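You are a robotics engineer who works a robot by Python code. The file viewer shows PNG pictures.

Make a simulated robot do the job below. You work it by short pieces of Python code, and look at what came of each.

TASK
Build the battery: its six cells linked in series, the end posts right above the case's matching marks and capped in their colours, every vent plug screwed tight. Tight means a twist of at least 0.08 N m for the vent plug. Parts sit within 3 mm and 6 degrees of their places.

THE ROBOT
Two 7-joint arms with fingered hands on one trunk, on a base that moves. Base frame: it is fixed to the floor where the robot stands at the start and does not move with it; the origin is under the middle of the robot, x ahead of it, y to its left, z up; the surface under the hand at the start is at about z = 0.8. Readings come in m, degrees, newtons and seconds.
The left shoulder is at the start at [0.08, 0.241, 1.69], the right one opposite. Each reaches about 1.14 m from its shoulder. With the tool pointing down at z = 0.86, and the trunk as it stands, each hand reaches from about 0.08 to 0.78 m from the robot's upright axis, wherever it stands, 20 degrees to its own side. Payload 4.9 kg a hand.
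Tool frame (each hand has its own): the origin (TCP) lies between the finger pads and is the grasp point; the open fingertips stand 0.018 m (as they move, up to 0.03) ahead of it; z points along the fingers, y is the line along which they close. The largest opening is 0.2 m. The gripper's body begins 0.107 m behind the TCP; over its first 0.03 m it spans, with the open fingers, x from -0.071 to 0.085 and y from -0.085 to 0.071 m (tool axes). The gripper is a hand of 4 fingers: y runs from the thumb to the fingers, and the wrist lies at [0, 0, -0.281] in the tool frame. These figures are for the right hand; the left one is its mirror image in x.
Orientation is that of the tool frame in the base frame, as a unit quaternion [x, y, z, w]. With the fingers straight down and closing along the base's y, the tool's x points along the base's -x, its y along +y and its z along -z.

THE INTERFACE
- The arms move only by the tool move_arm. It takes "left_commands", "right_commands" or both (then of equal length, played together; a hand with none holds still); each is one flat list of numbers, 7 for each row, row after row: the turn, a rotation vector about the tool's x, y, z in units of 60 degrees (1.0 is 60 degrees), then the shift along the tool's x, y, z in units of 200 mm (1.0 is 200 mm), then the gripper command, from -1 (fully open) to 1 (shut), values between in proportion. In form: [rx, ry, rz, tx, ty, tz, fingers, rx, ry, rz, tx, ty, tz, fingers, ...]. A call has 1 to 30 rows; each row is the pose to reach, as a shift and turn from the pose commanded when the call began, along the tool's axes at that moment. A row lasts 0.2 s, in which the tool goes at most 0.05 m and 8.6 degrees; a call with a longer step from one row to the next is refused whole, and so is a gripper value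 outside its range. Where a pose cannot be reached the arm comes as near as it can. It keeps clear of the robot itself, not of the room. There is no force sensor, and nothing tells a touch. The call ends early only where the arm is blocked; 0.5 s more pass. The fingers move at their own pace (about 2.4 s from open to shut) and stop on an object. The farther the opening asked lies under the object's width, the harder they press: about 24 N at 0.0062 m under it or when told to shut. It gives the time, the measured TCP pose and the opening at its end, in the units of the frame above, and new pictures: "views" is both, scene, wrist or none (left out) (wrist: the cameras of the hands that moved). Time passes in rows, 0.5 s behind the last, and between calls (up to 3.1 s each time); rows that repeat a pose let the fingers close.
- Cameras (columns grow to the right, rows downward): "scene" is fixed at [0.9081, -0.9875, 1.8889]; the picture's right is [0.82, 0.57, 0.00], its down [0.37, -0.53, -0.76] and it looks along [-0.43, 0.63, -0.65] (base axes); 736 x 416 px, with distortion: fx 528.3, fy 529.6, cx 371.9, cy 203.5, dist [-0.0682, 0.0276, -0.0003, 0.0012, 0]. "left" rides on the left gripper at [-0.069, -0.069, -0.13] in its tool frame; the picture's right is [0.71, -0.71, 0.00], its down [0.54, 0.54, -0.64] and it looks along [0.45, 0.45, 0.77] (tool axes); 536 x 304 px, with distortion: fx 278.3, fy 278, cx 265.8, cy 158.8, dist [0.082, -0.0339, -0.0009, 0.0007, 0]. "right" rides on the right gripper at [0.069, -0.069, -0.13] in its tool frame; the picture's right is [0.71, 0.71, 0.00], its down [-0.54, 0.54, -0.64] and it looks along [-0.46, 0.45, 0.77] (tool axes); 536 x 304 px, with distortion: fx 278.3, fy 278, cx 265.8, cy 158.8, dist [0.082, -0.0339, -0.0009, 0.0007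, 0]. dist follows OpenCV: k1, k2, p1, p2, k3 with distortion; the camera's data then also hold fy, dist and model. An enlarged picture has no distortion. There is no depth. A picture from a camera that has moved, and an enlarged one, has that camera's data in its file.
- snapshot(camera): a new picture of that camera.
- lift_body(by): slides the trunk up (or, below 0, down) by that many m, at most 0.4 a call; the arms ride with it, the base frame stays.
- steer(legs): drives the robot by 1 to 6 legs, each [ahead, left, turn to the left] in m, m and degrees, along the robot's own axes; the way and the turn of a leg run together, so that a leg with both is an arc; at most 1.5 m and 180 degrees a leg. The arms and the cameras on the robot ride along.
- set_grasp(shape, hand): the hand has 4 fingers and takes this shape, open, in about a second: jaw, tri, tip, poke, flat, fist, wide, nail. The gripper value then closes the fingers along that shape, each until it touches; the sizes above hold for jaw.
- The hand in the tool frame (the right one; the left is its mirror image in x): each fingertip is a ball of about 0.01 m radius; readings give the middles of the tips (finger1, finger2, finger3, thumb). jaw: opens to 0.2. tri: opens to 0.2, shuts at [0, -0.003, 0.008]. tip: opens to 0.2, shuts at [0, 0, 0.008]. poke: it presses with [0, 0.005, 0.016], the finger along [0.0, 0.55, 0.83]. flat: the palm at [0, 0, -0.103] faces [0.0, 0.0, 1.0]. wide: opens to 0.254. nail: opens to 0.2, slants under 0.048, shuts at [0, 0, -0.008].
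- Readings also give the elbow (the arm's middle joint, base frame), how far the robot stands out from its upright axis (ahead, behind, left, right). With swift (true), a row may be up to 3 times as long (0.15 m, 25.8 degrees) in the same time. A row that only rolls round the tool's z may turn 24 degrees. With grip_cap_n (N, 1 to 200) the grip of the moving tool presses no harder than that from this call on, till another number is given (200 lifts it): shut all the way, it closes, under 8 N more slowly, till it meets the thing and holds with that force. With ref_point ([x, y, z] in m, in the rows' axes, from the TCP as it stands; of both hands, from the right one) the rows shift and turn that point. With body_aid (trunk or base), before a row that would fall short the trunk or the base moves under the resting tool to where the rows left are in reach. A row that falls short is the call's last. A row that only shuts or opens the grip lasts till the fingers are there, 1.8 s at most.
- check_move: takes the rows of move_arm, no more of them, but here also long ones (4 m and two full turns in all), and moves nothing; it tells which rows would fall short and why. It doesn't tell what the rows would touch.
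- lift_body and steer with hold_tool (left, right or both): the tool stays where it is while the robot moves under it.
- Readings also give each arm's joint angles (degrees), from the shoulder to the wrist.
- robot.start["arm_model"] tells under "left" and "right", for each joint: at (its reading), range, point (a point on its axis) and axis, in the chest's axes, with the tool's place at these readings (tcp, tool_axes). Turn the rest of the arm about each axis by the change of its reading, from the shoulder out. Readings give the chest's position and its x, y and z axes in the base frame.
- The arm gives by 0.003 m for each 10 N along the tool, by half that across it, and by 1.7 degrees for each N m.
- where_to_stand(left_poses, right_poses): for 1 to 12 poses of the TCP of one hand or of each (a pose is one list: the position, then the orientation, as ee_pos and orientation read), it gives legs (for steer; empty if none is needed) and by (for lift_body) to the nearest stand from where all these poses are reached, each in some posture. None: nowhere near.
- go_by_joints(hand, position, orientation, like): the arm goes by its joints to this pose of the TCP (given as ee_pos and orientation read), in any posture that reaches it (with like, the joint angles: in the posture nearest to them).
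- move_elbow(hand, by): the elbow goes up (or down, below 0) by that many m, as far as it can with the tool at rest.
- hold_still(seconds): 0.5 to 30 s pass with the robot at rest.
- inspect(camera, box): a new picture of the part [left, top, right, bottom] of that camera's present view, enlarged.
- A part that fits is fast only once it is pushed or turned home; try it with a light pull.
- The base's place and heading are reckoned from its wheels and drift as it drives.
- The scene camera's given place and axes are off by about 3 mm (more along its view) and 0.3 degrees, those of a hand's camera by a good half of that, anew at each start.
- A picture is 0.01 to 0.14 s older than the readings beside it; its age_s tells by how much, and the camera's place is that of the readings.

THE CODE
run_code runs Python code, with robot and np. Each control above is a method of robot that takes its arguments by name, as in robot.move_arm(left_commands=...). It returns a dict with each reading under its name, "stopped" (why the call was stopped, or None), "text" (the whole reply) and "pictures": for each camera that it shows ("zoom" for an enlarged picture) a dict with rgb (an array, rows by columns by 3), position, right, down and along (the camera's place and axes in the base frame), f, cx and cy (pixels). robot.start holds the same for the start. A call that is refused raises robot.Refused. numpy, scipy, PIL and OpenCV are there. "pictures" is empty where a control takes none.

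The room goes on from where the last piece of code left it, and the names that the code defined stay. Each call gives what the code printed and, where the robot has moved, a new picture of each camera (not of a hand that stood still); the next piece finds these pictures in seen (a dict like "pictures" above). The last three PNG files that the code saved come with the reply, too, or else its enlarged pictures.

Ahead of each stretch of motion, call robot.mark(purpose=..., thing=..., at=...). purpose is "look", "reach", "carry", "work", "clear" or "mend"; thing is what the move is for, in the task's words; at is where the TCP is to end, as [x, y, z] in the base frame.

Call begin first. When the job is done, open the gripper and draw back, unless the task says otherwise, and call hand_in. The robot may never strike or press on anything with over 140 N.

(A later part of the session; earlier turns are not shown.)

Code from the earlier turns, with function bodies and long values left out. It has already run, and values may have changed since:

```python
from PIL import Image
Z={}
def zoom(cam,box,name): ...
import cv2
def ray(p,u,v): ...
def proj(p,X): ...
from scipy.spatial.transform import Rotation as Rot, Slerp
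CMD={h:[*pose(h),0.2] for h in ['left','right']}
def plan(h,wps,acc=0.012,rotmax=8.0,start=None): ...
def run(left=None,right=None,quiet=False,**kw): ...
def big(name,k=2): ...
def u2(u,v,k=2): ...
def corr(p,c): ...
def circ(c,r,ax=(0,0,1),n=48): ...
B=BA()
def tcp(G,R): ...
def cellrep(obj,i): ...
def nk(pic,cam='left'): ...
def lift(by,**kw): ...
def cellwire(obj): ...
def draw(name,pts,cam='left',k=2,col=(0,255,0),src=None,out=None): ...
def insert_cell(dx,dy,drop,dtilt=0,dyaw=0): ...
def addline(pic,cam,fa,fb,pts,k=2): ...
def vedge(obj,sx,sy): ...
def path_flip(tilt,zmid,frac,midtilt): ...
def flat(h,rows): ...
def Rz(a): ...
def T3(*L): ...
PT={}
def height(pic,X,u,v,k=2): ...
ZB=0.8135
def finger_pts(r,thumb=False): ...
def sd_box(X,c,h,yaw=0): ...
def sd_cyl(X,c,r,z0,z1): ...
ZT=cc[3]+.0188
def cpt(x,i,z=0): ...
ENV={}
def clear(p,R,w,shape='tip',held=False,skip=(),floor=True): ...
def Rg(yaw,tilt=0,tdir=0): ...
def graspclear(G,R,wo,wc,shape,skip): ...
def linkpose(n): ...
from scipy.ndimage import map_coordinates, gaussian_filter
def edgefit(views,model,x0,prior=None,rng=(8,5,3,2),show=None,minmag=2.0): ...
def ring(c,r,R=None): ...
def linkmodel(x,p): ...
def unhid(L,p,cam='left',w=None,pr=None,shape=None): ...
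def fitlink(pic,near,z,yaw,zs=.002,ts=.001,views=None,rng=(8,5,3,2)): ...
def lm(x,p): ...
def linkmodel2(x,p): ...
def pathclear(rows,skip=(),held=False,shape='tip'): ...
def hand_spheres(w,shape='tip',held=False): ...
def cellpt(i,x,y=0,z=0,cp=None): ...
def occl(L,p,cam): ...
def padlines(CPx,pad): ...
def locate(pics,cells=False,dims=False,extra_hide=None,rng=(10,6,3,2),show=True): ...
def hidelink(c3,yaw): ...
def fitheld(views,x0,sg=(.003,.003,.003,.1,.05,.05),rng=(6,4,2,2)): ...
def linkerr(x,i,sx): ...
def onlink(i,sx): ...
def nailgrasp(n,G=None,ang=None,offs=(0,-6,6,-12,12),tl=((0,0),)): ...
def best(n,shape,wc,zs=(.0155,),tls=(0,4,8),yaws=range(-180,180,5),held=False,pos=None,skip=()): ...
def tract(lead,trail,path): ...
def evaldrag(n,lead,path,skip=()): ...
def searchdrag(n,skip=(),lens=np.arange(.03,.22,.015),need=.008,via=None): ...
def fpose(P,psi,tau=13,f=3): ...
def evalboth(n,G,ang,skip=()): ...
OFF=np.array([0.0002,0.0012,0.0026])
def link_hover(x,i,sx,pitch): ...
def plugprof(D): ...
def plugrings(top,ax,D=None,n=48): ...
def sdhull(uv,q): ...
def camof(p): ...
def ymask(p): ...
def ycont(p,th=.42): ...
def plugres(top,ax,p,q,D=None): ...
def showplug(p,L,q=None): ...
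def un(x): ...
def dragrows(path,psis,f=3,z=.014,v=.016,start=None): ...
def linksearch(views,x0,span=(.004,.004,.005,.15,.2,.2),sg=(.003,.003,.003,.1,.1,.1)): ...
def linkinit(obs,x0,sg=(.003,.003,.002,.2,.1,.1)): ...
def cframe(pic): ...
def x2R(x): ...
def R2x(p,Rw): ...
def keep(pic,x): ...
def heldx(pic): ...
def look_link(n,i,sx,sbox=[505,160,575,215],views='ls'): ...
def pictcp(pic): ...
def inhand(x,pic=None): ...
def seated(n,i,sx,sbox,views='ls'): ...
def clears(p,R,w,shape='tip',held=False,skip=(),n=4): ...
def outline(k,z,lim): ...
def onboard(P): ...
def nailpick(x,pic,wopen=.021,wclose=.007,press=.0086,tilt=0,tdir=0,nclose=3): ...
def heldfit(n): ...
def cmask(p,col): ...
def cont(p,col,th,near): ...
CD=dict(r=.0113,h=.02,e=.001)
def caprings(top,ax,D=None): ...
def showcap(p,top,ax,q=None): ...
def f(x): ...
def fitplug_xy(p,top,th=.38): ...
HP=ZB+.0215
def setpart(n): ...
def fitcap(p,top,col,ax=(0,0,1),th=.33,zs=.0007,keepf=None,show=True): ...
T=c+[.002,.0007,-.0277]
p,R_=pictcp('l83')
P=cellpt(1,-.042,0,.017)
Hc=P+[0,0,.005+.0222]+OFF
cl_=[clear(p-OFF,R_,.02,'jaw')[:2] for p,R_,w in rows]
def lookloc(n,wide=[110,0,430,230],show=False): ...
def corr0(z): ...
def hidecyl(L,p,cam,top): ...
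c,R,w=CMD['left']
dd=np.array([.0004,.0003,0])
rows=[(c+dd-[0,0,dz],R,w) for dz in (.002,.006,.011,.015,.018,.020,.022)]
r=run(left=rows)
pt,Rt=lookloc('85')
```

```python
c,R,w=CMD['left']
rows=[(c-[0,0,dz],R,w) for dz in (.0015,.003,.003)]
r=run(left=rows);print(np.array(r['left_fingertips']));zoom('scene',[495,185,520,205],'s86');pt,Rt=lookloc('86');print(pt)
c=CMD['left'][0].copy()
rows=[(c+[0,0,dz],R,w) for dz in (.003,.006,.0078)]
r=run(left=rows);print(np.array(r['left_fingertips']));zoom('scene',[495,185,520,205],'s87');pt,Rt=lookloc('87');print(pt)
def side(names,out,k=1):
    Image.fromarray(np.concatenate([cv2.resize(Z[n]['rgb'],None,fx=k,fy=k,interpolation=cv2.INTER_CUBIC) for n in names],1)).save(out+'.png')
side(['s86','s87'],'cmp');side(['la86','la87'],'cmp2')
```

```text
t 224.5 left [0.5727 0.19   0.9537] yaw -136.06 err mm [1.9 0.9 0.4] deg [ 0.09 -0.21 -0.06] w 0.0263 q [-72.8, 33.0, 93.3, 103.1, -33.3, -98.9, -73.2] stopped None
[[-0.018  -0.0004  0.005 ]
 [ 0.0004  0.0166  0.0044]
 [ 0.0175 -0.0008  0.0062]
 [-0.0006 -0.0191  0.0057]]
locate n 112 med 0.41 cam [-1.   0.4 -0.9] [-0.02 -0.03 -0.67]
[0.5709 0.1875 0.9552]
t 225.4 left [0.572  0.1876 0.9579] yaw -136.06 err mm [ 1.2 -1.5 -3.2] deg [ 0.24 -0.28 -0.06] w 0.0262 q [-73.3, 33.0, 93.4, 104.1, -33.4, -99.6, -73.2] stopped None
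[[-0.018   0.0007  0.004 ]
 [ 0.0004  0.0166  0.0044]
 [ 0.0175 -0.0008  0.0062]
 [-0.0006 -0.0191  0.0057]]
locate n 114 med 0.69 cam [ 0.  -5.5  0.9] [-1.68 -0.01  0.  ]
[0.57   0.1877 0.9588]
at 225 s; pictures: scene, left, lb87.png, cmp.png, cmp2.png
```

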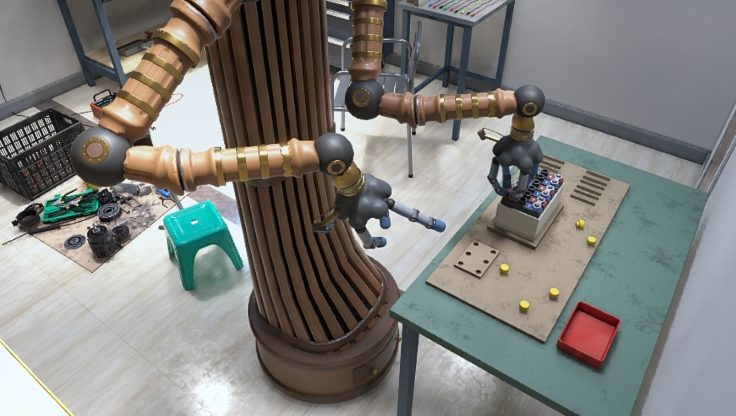

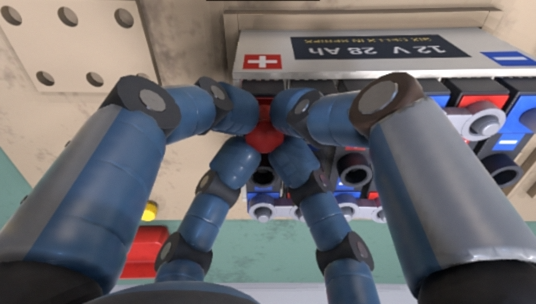

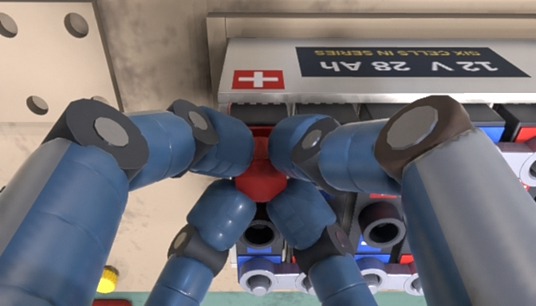

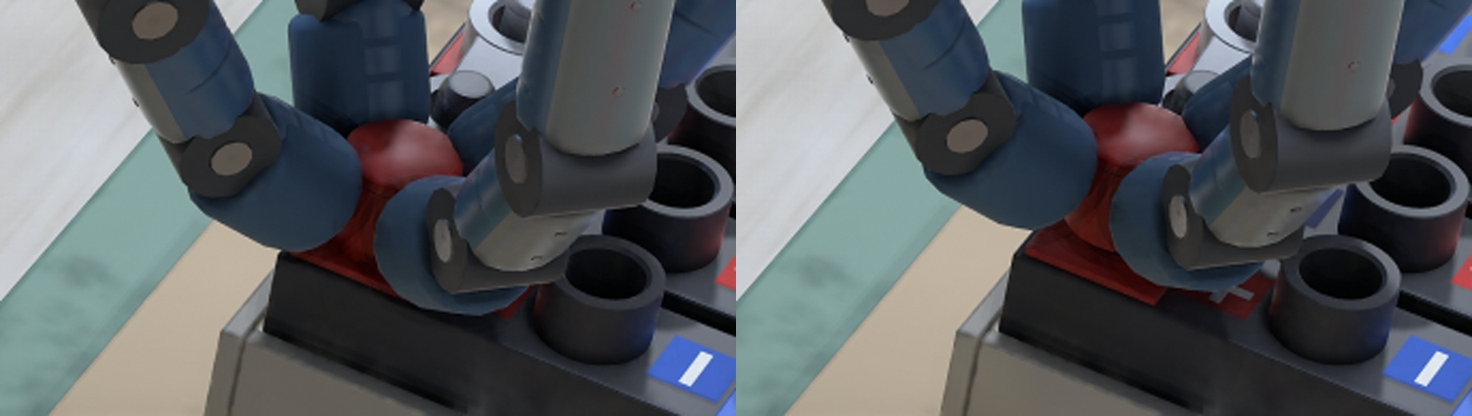

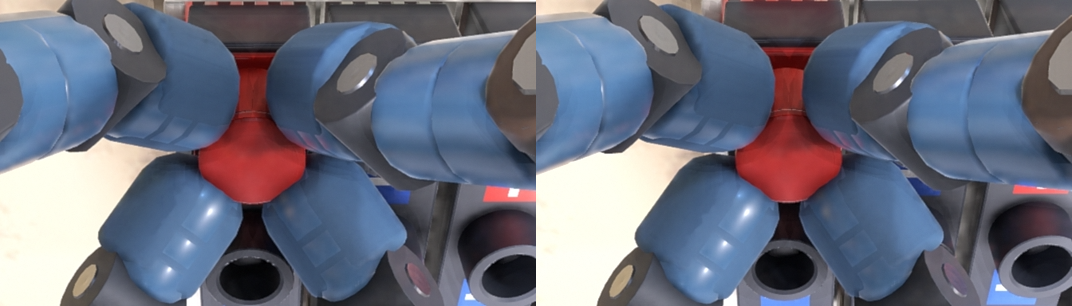

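```python
def topedge(p,u0,u1,v0,v1,col='r',th=.3):
    m=gaussian_filter(cmask(p,col),.8)[v0:v1,u0:u1].mean(1);k=np.argmax(m>th);return v0+k-1+(th-m[k-1])/(m[k]-m[k-1])
c_=B.cam('s86','scene');pxmm=(proj(c_,np.array([P,P+[0,0,.001]]))@[0,1])@[1,-1];print(pxmm,[topedge(p,390,410,90,140) for p in ('s86','s87')])
c,R,w=CMD['left'];c=c.copy()
robot.mark(purpose='work',thing='red cap (press it home again)',at=[float(v) for v in c-[0,0,.011]])
rows=[(c+[0,0,dz],R,w) for dz in (.005,.011,.014,.011,.005,-.001,-.005,-.008,-.0105,-.011)]
r=run(left=rows);zoom('scene',[495,185,520,205],'s88')
rows=[(c+[0,0,dz],R,w) for dz in (-.007,-.004,-.0027)]
r=run(left=rows);zoom('scene',[495,185,520,205],'s89');print([topedge(p,390,410,90,140) for p in ('s88','s89')]);side(['s88','s89'],'cmp')
```

```text
4.146508247773085 [np.float64(120.63828679110651), np.float64(103.79702427938025)]
t 227.5 left [0.5718 0.1881 0.9515] yaw -136.06 err mm [ 1.  -1.   1.4] deg [ 0.13 -0.32 -0.06] w 0.0264 q [-73.1, 33.1, 93.7, 103.1, -33.3, -98.6, -73.1] stopped None
t 228.4 left [0.5716 0.1878 0.9563] yaw -136.06 err mm [ 0.8 -1.3 -2.1] deg [ 0.09 -0.21 -0.06] w 0.0257 q [-73.2, 33.1, 93.5, 103.6, -33.4, -99.2, -73.2] stopped None
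[np.float64(122.83752782301005), np.float64(116.93071656963414)]
at 228 s; pictures: scene, left, s88.png, s89.png, cmp.png
```

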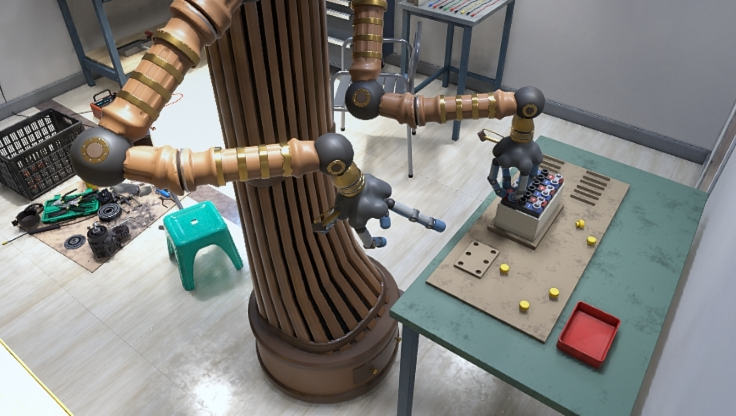

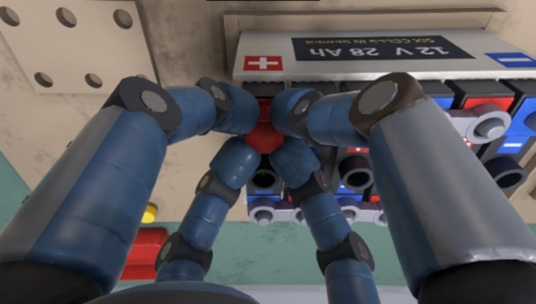

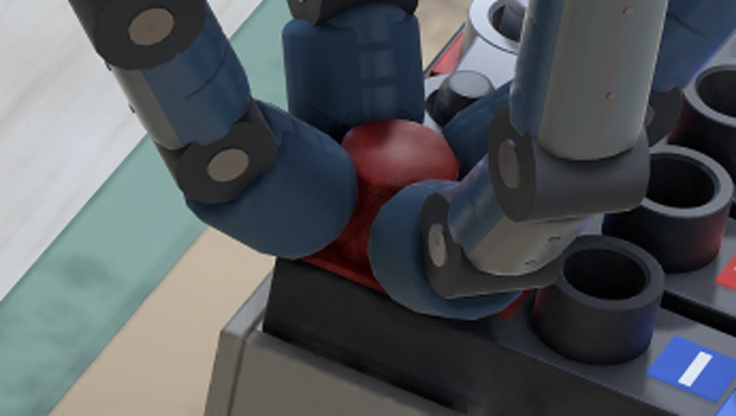

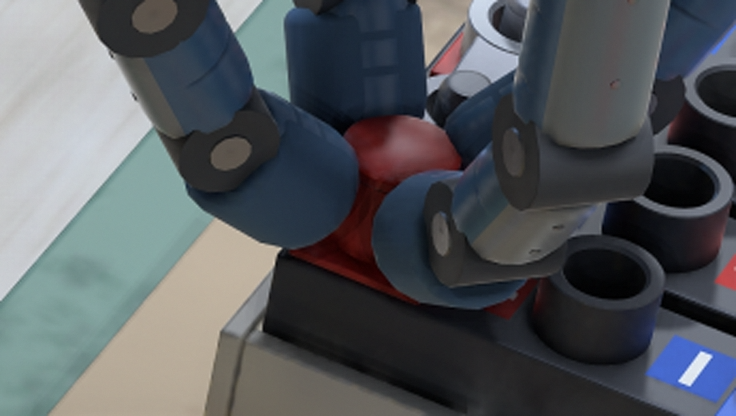

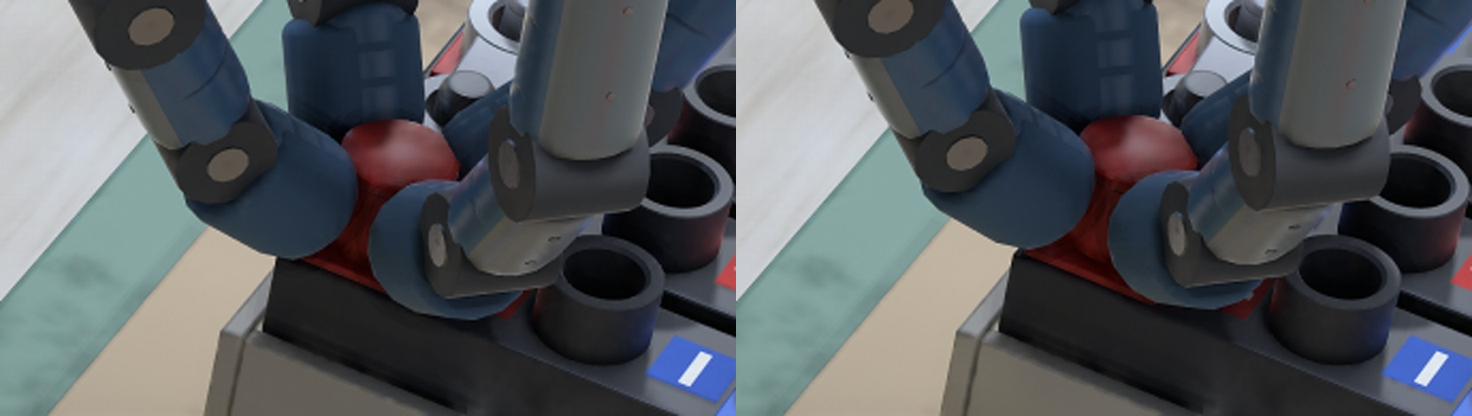

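```python
c,R,w=CMD['left'];c=c.copy();T=c-[0,0,.003]
robot.mark(purpose='clear',thing='red cap',at=[float(v) for v in T+[0,0,.035]])
rows=[(c-[0,0,.002],R,w),(T,R,w),(T,R,.031),(T,R,.031)]+plan('left',[dict(p=T+[0,0,.035],v=.014)],start=(T,R,.031))
r=run(left=rows);print(np.array(r['left_fingertips']));zoom('scene',[495,185,520,205],'s90');print(topedge('s90',390,410,90,140))
t=fitcap('s90',np.r_[P[:2],.9535],'r',show=True)
zoom('left',[215,60,325,170],'l90');big('l90')
```

```text
t 230.7 left [0.5714 0.1879 0.986 ] yaw -136.06 err mm [ 0.6 -1.2 -4.4] deg [ 0.09 -0.21 -0.06] w 0.0313 q [-72.0, 34.4, 91.5, 106.5, -35.2, -102.4, -74.6] stopped None
[[-0.0249 -0.0005  0.0078]
 [-0.0002  0.0253  0.0081]
 [ 0.0257  0.      0.0077]
 [-0.0001 -0.0251  0.0078]]
125.06451654694277
cap [0.5722 0.1824 0.9535] med 7.89
at 231 s; pictures: scene, left, s90.png, l90.png
```

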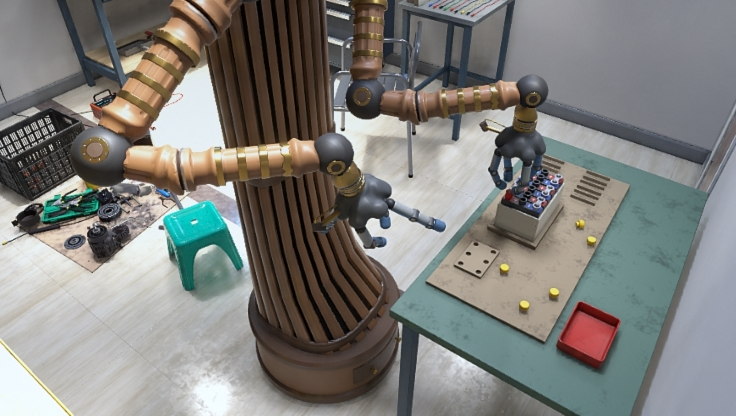

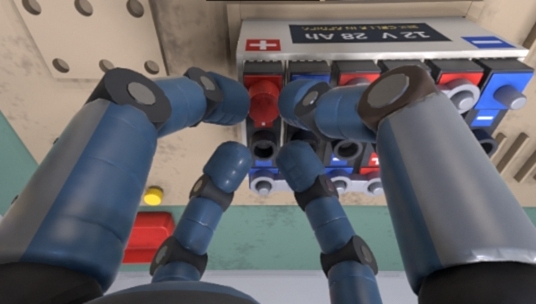

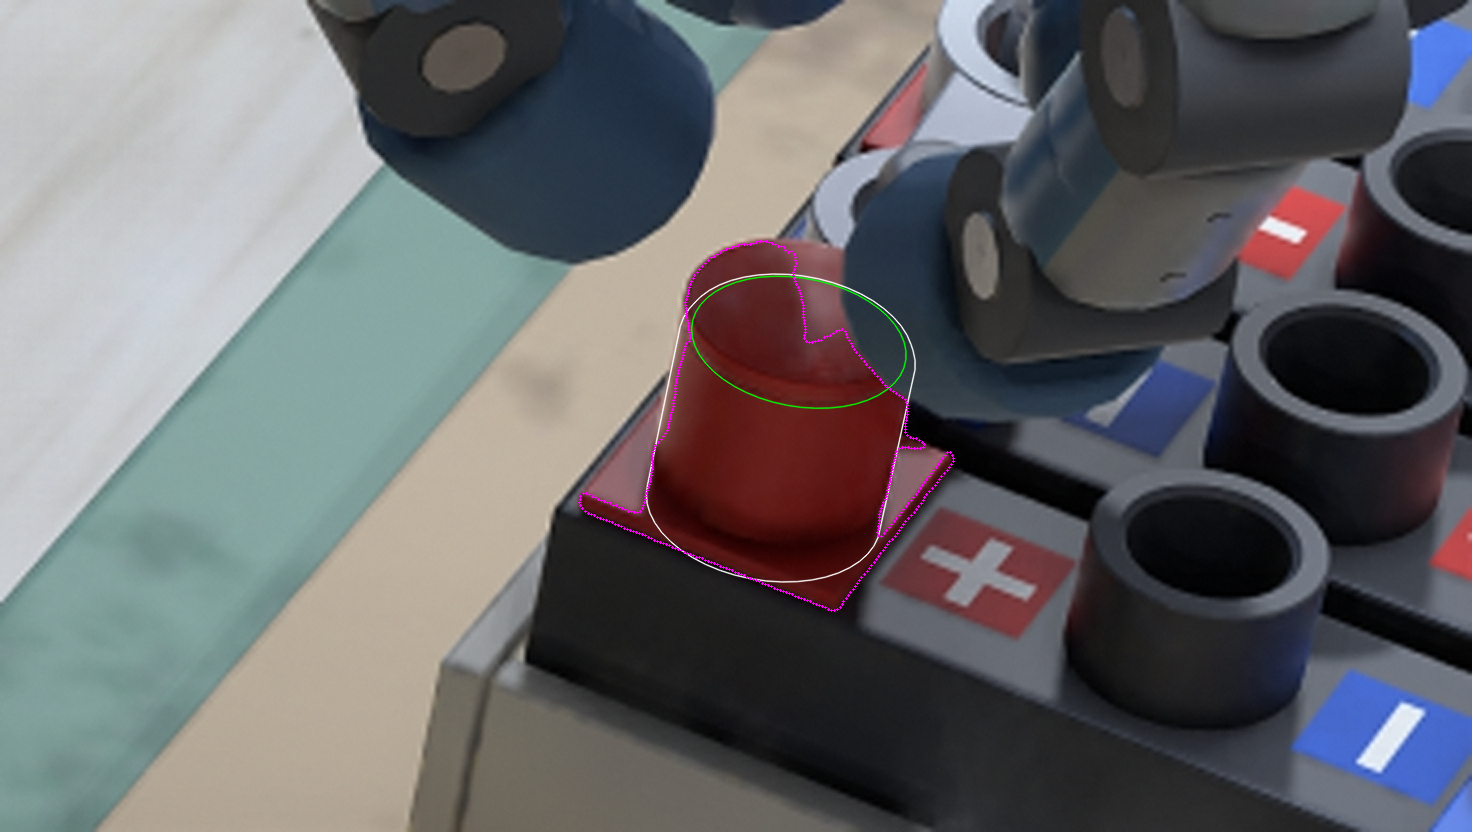

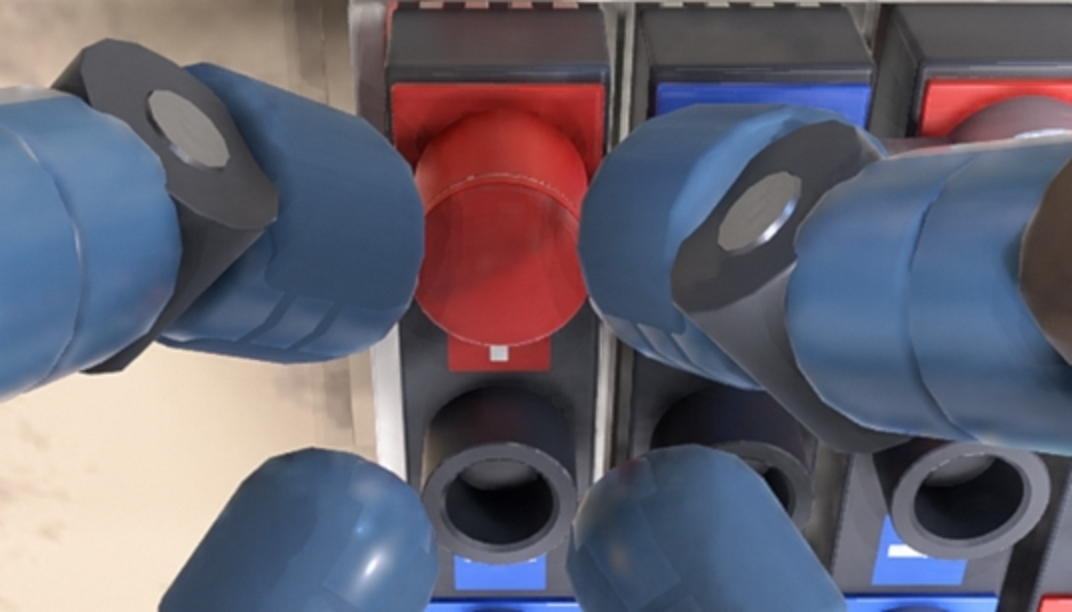

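```python
ENV['capR']=lambda X:sd_cyl(X,cellpt(1,-.042),.0108,ZT,.9535)
zoom('scene',[475,135,565,205],'s91');p,R=CMD['left'][0]-OFF-[0,0,.001],CMD['left'][1];S,tag=hand_spheres(.031,'jaw');c=B.cam('s91','scene')
draw('s91',[circ(p+R.apply(s[:3]),s[3],p-c['position'],20) for s,t in zip(S,tag)],'scene')
out=[]
for t in (4,6,8,10,12):
    for td in range(30,151,15):
        for y in range(-160,-120,3):
            R=Rg(y,t,td);T=tcp(np.r_[PT['blue'][:2],ZB+.0155],R);out.append((min(clear(T,R,.031,'jaw',False,['blue']),clear(T,R,.018,'jaw',False,['blue'])),y,t,td))
for t in (4,6,8,10,12): print(max(o for o in out if o[2]==t))
```

```text
((0.0012, 'case', 'f1s0'), -139, 4, 75)
((0.0031, 'case', 'f2s0'), -139, 6, 75)
((0.005, 'case', 'f2s0'), -139, 8, 75)
((0.007, 'case', 'f2s0'), -139, 10, 75)
((0.0082, 'frame', 'f2s2'), -139, 12, 75)
at 231 s; pictures: s91.png
```

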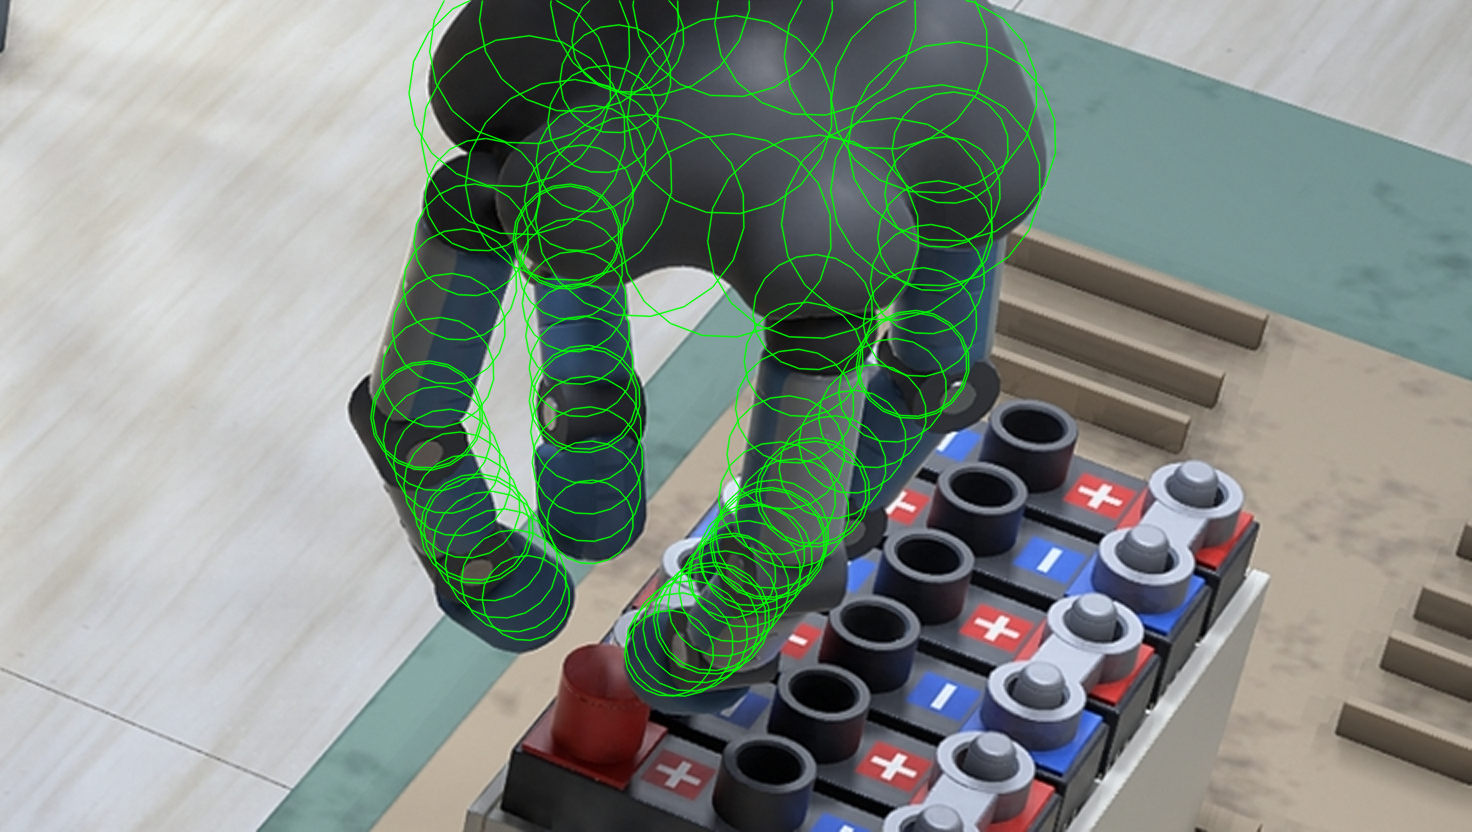

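```python
_hs3=hand_spheres
def hand_spheres(w,shape='tip',held=False):
    S,tag=_hs3(w,shape,held)
    if shape=='jaw':
        S=S.copy();m=np.array([t[:2]=='f4' for t in tag]);q=S[m]
        for i,d in enumerate([(-1,0),(0,1),(1,0)]):
            mm=np.array([t[:2]==f'f{i+1}' for t in tag]);S[mm]=np.c_[-q[:,1]*d[0],-q[:,1]*d[1],q[:,2],q[:,3]]
    return S,tag
S,tag=hand_spheres(.031,'jaw');p,R=CMD['left'][0]-OFF-[0,0,.001],CMD['left'][1]
draw('s91',[circ(p+R.apply(s[:3]),s[3],p-c['position'],20) for s,t in zip(S,tag) if t[0]=='f'],'scene')
for n in ('blue','F'):
  out=[]
  for t in (6,8,10,12,14,16):
    for td in range(30,166,15):
        for y in range(-160,-110,3):
            R=Rg(y,t,td);T=tcp(np.r_[PT[n][:2],ZB+(.0155 if n=='blue' else .018)],R);out.append((min(clear(T,R,.031,'jaw',False,[n]+['blue']),clear(T,R,.018,'jaw',False,[n,'blue'])),y,t,td))
  for t in (6,8,10,12,14,16): print(n,max(o for o in out if o[2]==t))
```

```text
blue ((0.0002, 'case', 'f2s1'), -142, 6, 60)
blue ((0.0018, 'case', 'f2s1'), -142, 8, 60)
blue ((0.0034, 'case', 'f2s1'), -142, 10, 60)
blue ((0.005, 'case', 'f2s1'), -142, 12, 60)
blue ((0.007, 'case', 'f1s0'), -139, 14, 75)
blue ((0.0078, 'railsF', 'f3s2'), -142, 16, 75)
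F ((0.0003, 'case', 'f2s0'), -136, 6, 90)
F ((0.0007, 'railsN', 'f4s2'), -136, 8, 90)
F ((0.0005, 'case', 'f2s0'), -139, 10, 60)
F ((0.0004, 'railsN', 'f3s2'), -139, 12, 60)
F ((-0.0003, 'railsN', 'f3s2'), -139, 14, 60)
F ((0.0003, 'railsN', 'f4s2'), -142, 16, 45)
at 231 s; pictures: s91.png
```

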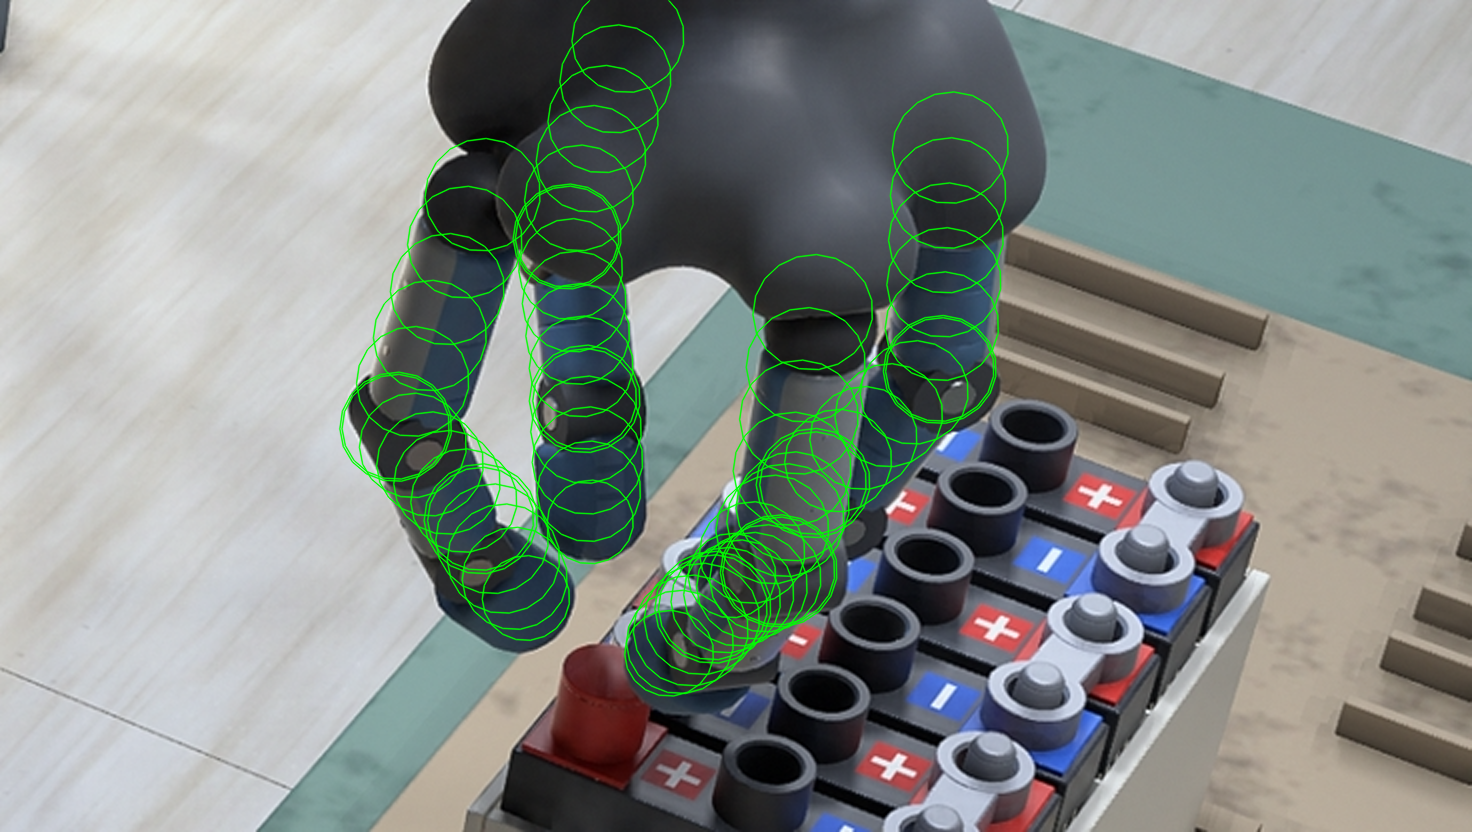

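```python
def onpl(c,u,v,p0,n):
    o,d=ray(c,u,v);return o+d*((p0-o)@n)/(d@n)
p,R=CMD['left'][0]-OFF-[0,0,.001],CMD['left'][1];n=R.apply([0,1,0])
for nm,(pic,u,v) in dict(pip1=('s91',426,455),dip1=('s91',479,572),pip3=('s91',958,398),dip1b=('s90',464,57)).items():
    for off in (.0105,.012): print(nm,off,(R.inv().apply(onpl(B.cam(pic,'scene'),*u2(u,v),p+n*off,n)-p)*1000).round(1))
print(finger_pts(.0255,True),finger_pts(.0255,False))
p,R=np.array([.5699,.1873,.9749]),CMD['left'][1]
print('held',(R.inv().apply(onpl(B.cam('s84','scene'),*u2(511,221),p+n*.011,n)-p)*1000).round(1),(R.inv().apply(onpl(B.cam('s84','scene'),*u2(406,28),p+n*.011,n)-p)*1000).round(1))
```

```text
pip1 0.0105 [-62.   10.5 -46.3]
pip1 0.012 [-62.7  12.  -47.5]
dip1 0.0105 [-43.6  10.5 -10.2]
dip1 0.012 [-44.4  12.  -11.4]
pip3 0.0105 [ 66.   10.5 -46.5]
pip3 0.012 [ 65.1  12.  -47.7]
dip1b 0.0105 [-44.2  10.5 -10. ]
dip1b 0.012 [-44.9  12.  -11.3]
[array([ 0.055, -0.11 ]), array([ 0.0658, -0.0471]), array([ 0.0407, -0.0174]), array([0.0255, 0.008 ])] [array([ 0.055, -0.11 ]), array([ 0.0587, -0.0494]), array([ 0.0412, -0.0146]), array([0.0255, 0.008 ])]
held [-39.9  11.  -13.1] [-59.8  11.  -47.7]
at 231 s; pictures: none, as the robot has not moved
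```

```python
def jawS(r,zt=.008):
    J=[np.array([.055,-.11]),np.array([.064,-.0467])+(r-.0255)*np.array([.55,-.1]),np.array([.0435,-.0105])+(r-.0255)*np.array([.8,.05]),np.array([r,zt])];S=[];tag=[]
    for i,d in enumerate([(-1,0),(0,1),(1,0),(0,-1)]):
        for k in range(3):
            for f in np.linspace(0,1,7):
                q=J[k]+(J[k+1]-J[k])*f;rad=[.0125,.012,.0125][k]
                if k==2: rad=np.interp(f,[0,.6,1],[.0125,.012,.010])
                S.append([d[0]*q[0],d[1]*q[0],q[1],rad]);tag.append(f'f{i+1}s{k}')
    for a in np.linspace(0,2*np.pi,16,endpoint=False): S.append([.048*np.cos(a),.048*np.sin(a),-.125,.022]);tag.append('palm')
    S.append([-.075,-.075,-.14,.018]);tag.append('cam')
    return np.array(S),np.array(tag)
_JC={}
def hand_spheres(w,shape='tip',held=False):
    if shape=='jaw':
        k=round(w,4)
        if k not in _JC: _JC[k]=jawS(w/2+.01)
        return _JC[k]
    return _hs3(w,shape,held)
S,tag=hand_spheres(.031,'jaw');p,R=CMD['left'][0]-OFF-[0,0,.001],CMD['left'][1]
draw('s91',[circ(p+R.apply(s[:3]),s[3],p-c['position'],20) for s,t in zip(S,tag) if t[0]=='f'],'scene')
for n in ('blue','F'):
  out=[]
  for t in (6,8,10,12,14,16):
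    for td in range(15,166,15):
        for y in range(-160,-110,3):
            R=Rg(y,t,td);T=tcp(np.r_[PT[n][:2],ZB+(.0155 if n=='blue' else .0185)],R);out.append((clear(T,R,.030,'jaw',False,[n]+['blue']),y,t,td))
  for t in (6,8,10,12,14,16): o=max(o for o in out if o[2]==t);R=Rg(*o[1:]);print(n,o[1:],clears(tcp(np.r_[PT[n][:2],ZB+(.0155 if n=='blue' else .0185)],R),R,.03,'jaw',False,[n,'blue'],3))
```

```text
blue (-142, 6, 60) [(-0.1, 'case', 'f2s1'), (5.1, 'frame', 'f2s2'), (8.1, 'railsF', 'f3s2')]
blue (-139, 8, 90) [(1.8, 'case', 'f1s0'), (6.4, 'railsN', 'f4s2'), (7.6, 'frame', 'f2s2')]
blue (-139, 10, 90) [(4.0, 'case', 'f1s0'), (5.7, 'railsN', 'f4s2'), (8.4, 'frame', 'f2s2')]
blue (-139, 12, 75) [(6.0, 'case', 'f1s0'), (6.2, 'railsF', 'f3s2'), (6.3, 'railsN', 'f4s2')]
blue (-136, 14, 75) [(5.3, 'railsN', 'f4s2'), (5.8, 'case', 'f1s0'), (6.1, 'railsF', 'f3s2')]
blue (-136, 16, 75) [(4.7, 'railsN', 'f4s2'), (5.0, 'railsF', 'f3s2'), (8.1, 'case', 'f1s0')]
F (-136, 6, 75) [(1.2, 'railsN', 'f3s2'), (1.4, 'case', 'f1s0'), (10.6, 'heads', 'f2s0')]
F (-133, 8, 105) [(0.6, 'railsN', 'f3s2'), (1.2, 'case', 'f1s0'), (11.6, 'frame', 'f1s2')]
F (-139, 10, 60) [(0.8, 'railsN', 'f4s2'), (2.0, 'case', 'f2s0'), (11.5, 'frame', 'f2s2')]
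F (-139, 12, 60) [(0.4, 'railsN', 'f3s2'), (3.7, 'case', 'f2s0'), (11.8, 'frame', 'f2s2')]
F (-142, 14, 45) [(0.9, 'case', 'f2s0'), (0.9, 'railsN', 'f4s2'), (10.1, 'frame', 'f2s2')]
F (-142, 16, 45) [(0.8, 'railsN', 'f4s2'), (2.3, 'case', 'f2s0'), (10.3, 'frame', 'f2s2')]
at 231 s; pictures: s91.png
```

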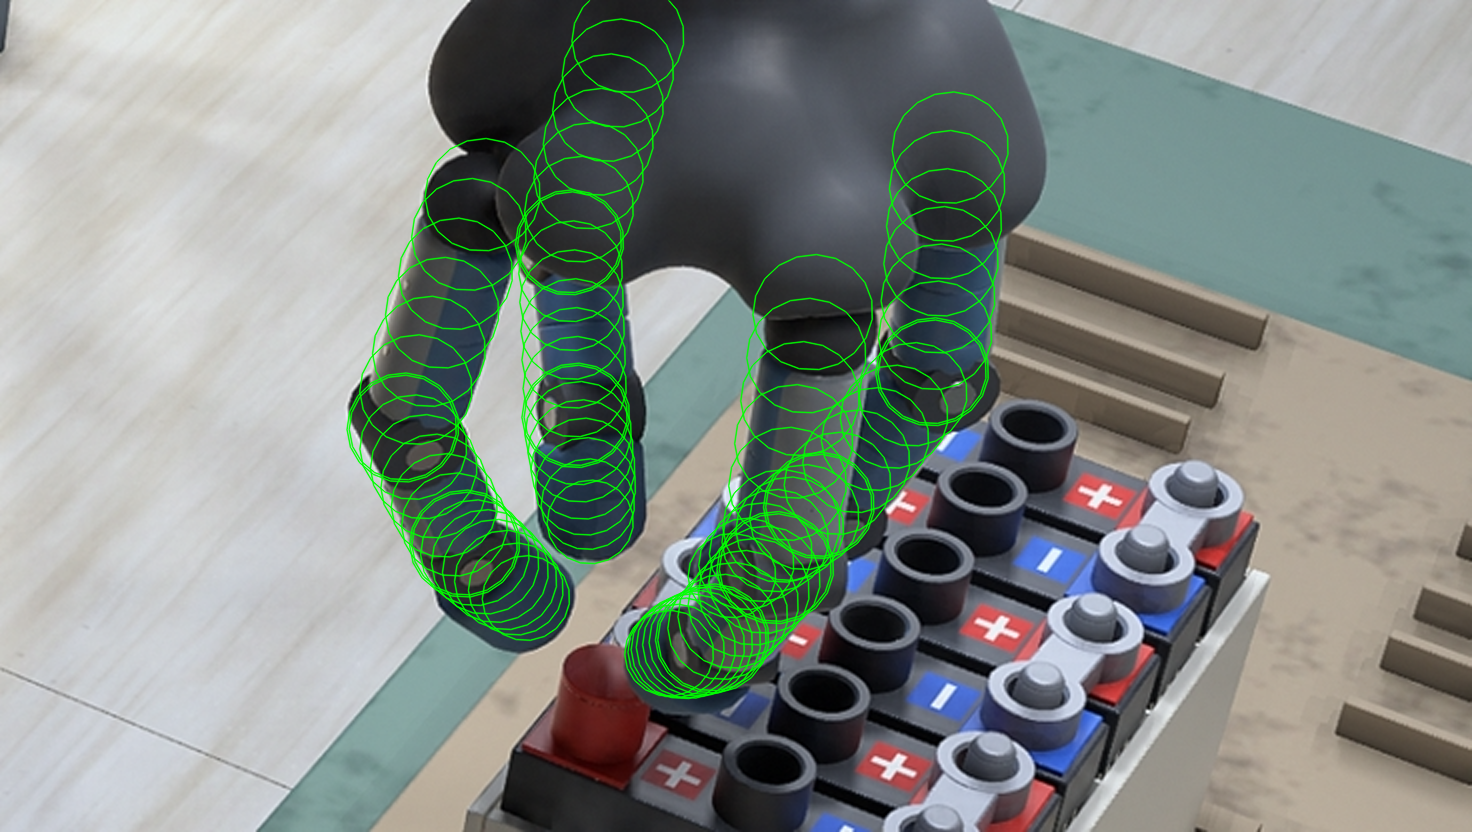

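```python
R=Rg(-139,11,85);G=np.r_[PT['blue'][:2],ZB+.0155];T=tcp(G,R)+OFF;up=R.apply([0,0,-1]);c,R0,w=CMD['left']
rows=plan('left',[dict(p=c+[.01,.03,.012],b=.02),dict(p=T+up*.165,R=R,b=.045),dict(p=T+up*.03,v=.03)])
cl_=[clear(p-OFF,R_,w,'jaw',False,['blue'])[:2] for p,R_,w in rows];print(len(rows),cl_)
if min(cl_)[0]>.008:
    robot.mark(purpose='reach',thing='blue cap',at=[float(v) for v in T])
    r=run(left=rows);print(np.array(r['left_fingertips']))
    zoom('left',[205,60,335,190],'l92');big('l92')
```

```text
13 [(0.0214, 'capR'), (0.0286, 'capR'), (0.0329, 'post4-1'), (0.033, 'post5-1'), (0.0345, 'post6+1'), (0.0357, 'post6+1'), (0.05, 'post6+1'), (0.0598, 'on_L5'), (0.0479, 'neck6'), (0.0321, 'heads'), (0.0201, 'case'), (0.0134, 'case'), (0.011, 'case')]
t 233.8 left [0.6508 0.428  0.8658] yaw -138.31 err mm [ 1.2  0.7 -3.1] deg [ 0.11 -0.1   0.17] w 0.0313 q [-17.1, 38.5, 76.0, 68.4, -30.9, -90.2, -98.0] stopped None
[[-0.0249 -0.0005  0.0078]
 [-0.0002  0.0253  0.0081]
 [ 0.0257  0.      0.0077]
 [-0.0001 -0.0251  0.0078]]
at 234 s; pictures: scene, left, l92.png
```

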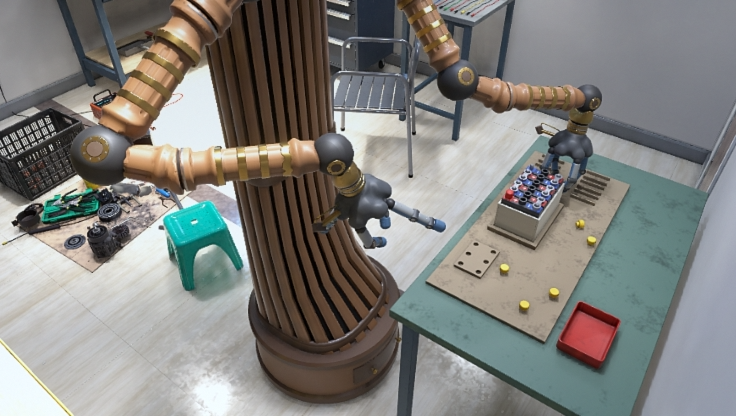

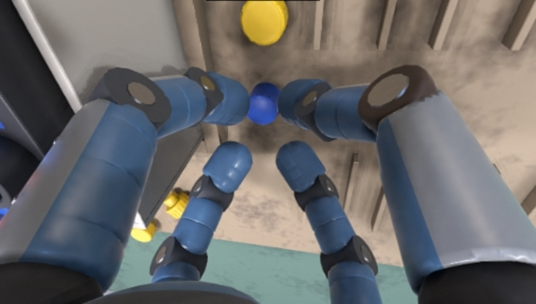

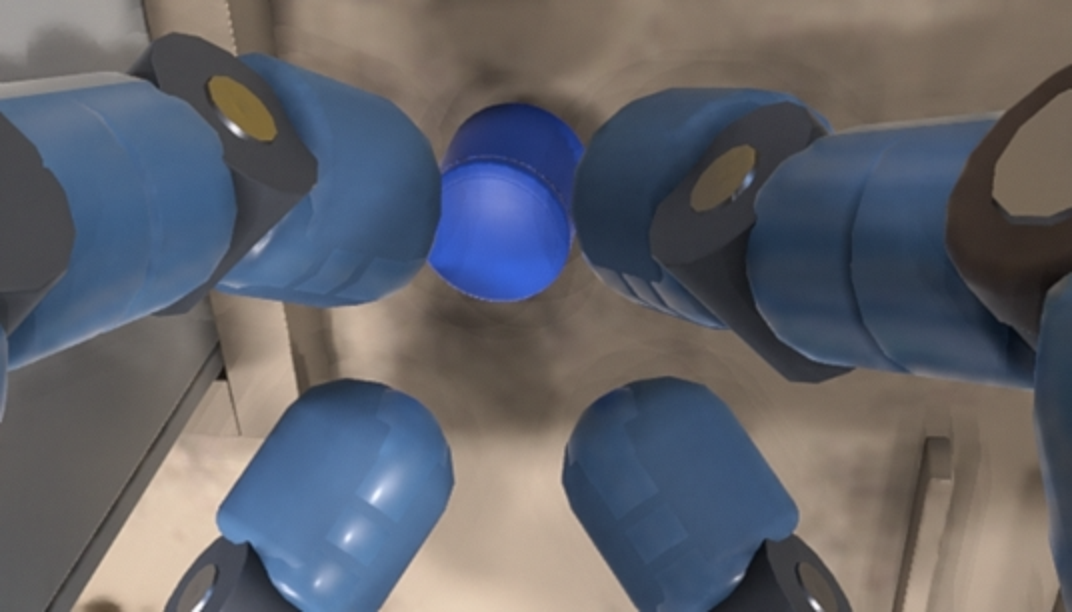

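```python
_cm=cmask
def cmask(p,col):
    if col=='b':
        im=Z[p]['rgb'].astype(float);return (im[...,2]-im[...,1])/(im[...,2]+20)
    return _cm(p,col)
t=fitcap('l92',np.r_[PT['blue'][:2],ZB+CD['h']],'b',th=.36)
zoom('left',[200,0,380,100],'lF');F_=fitplug_xy('lF',np.r_[PT['F'][:2],HP]);c=B.cam('lF','left')
showplug('lF',[(F_,[0,0,1])]);im=np.array(Image.open('lF.png'))
def outl(k,z,lim):
    xs=np.arange(lim[0],lim[1],.0005);ys=np.arange(lim[2],lim[3],.0005);X,Y=np.meshgrid(xs,ys);d=ENV[k](np.c_[X.ravel(),Y.ravel(),np.full(X.size,ZB+.002)]).reshape(X.shape)
    cs,_=cv2.findContours((d<=1e-5).astype(np.uint8),cv2.RETR_EXTERNAL,cv2.CHAIN_APPROX_NONE);c=cs[0][:,0];return np.c_[xs[c[:,0]],ys[c[:,1]],np.full(len(c),z)]
o=outl('railsN',ZB,(.55,.7,.43,.48));print(o.min(0),o.max(0));hz=[z for z in np.arange(0,.03,.001) if ENV['railsN'](np.array([[.58,.47,ZB+z]]))[0]<=0];print(max(hz))
draw('lF',[o,o+[0,0,max(hz)],outl('frame',ZB+.012,(.55,.7,.36,.40))],'left',src=im);
```

```text
cap [0.6508 0.4183 0.8308] rel [  1.   -8.8 -35. ] tool [-0.2  2.6 36. ] med 0.97
lF [0.5956 0.4243] 0.48
[0.55   0.451  0.8135] [0.6125 0.4795 0.8135]
0.009000000000000001
at 234 s; pictures: l92.png, lF.png
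```

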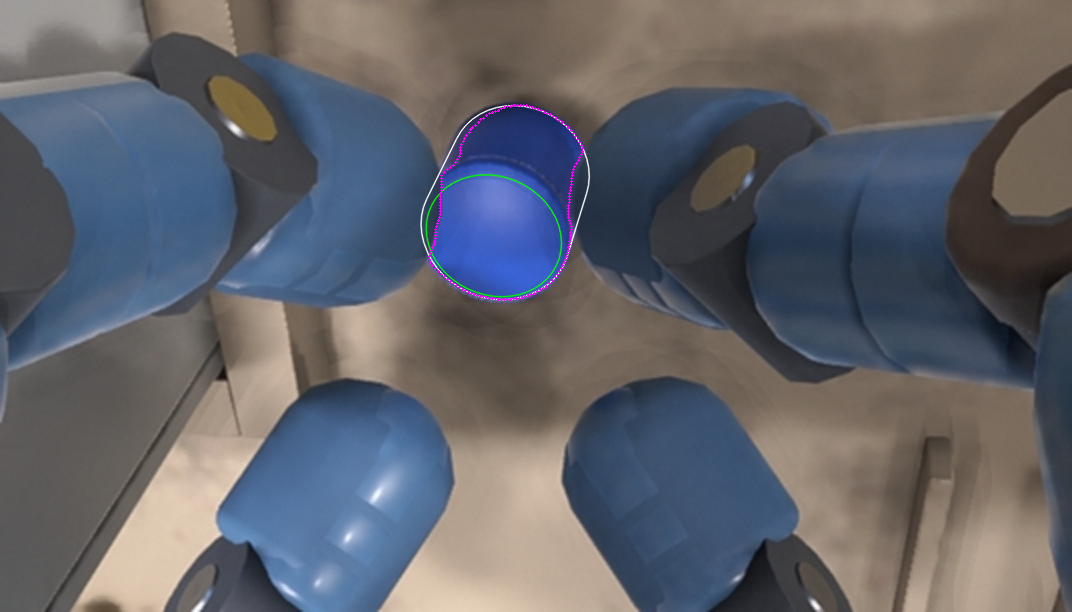

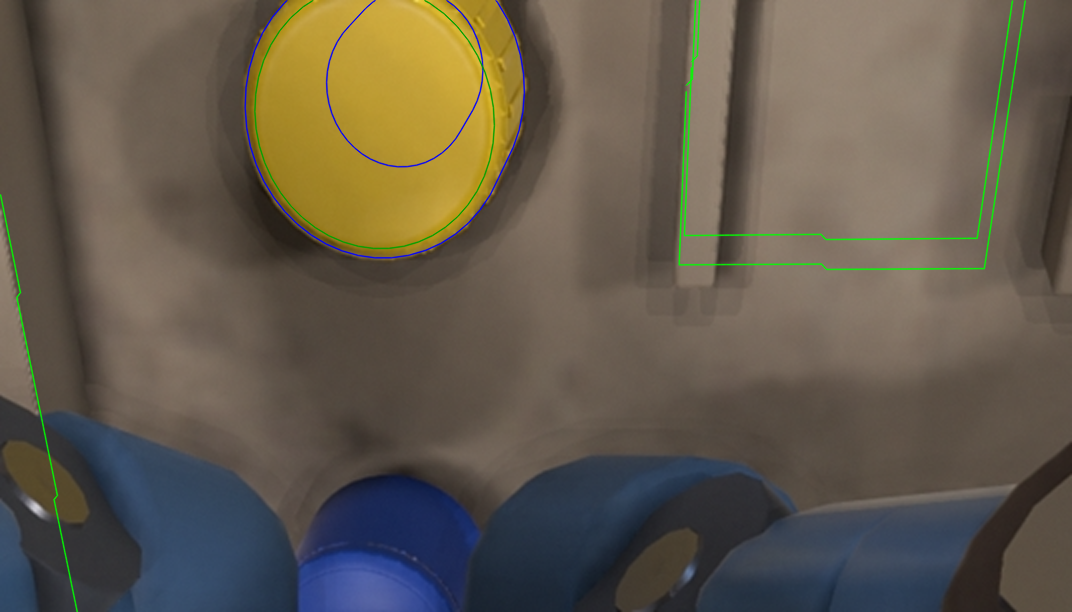

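```python
PT['F']=F_;setpart('F')
t=fitcap('l92',np.r_[PT['blue'][:2],ZB+CD['h']],'b',th=.33,zs=.00005,keepf=lambda q:(q[:,1]<145)|(q[:,1]>262))
pp,R_=pictcp('l92');c,R,w=CMD['left'];G=t-[0,0,.005];T=c+(tcp(G,R)-pp);print(T,T-c,clears(tcp(G,R),R,.03,'jaw',False,['blue']))
```

```text
cap [0.6492 0.4188 0.8337] rel [ -0.6  -8.3 -32.1] tool [-1.4  1.5 33. ] med 0.42
[0.6492 0.4206 0.8397] [-0.0005 -0.0068 -0.0292] [(5.0, 'case', 'f1s0'), (5.8, 'railsN', 'f4s2'), (7.0, 'railsF', 'f3s2'), (8.2, 'frame', 'f2s2')]
at 234 s; pictures: l92.png
```

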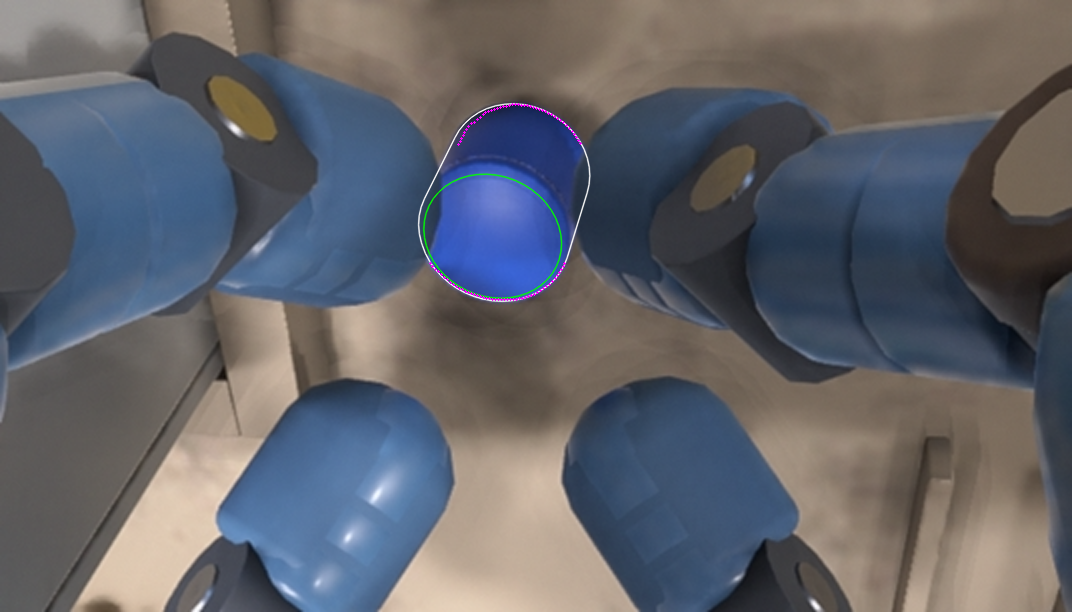

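```python
T=T-[0,0,.0008];up=R.apply([0,0,-1])
rows=plan('left',[dict(p=T+up*.017,w=.0295,v=.012,b=.003),dict(p=T,v=.009)])+[(T,R,.012)]*3+[(T+up*dz,R,.012) for dz in (.005,.014)]
r=run(left=rows,grip_cap_n=10);print(np.array(r['left_fingertips']))
zoom('left',[215,90,325,200],'l93');p,R_=pictcp('l93');showcap('l93',p+R_.apply([0,0,.008])+[0,0,.0058],[0,0,1])
```

```text
t 237.1 left [0.6497 0.4243 0.8503] yaw -138.32 err mm [ 0.3  1.1 -2.3] deg [ 0.15 -0.21  0.18] w 0.0196 q [-16.5, 37.7, 75.3, 66.2, -30.0, -88.4, -97.0] stopped None
[[-0.0177 -0.0007  0.007 ]
 [ 0.0011  0.0183  0.0071]
 [ 0.0193  0.0004  0.0068]
 [ 0.     -0.0182  0.0081]]
at 237 s; pictures: scene, left, l93.png
```

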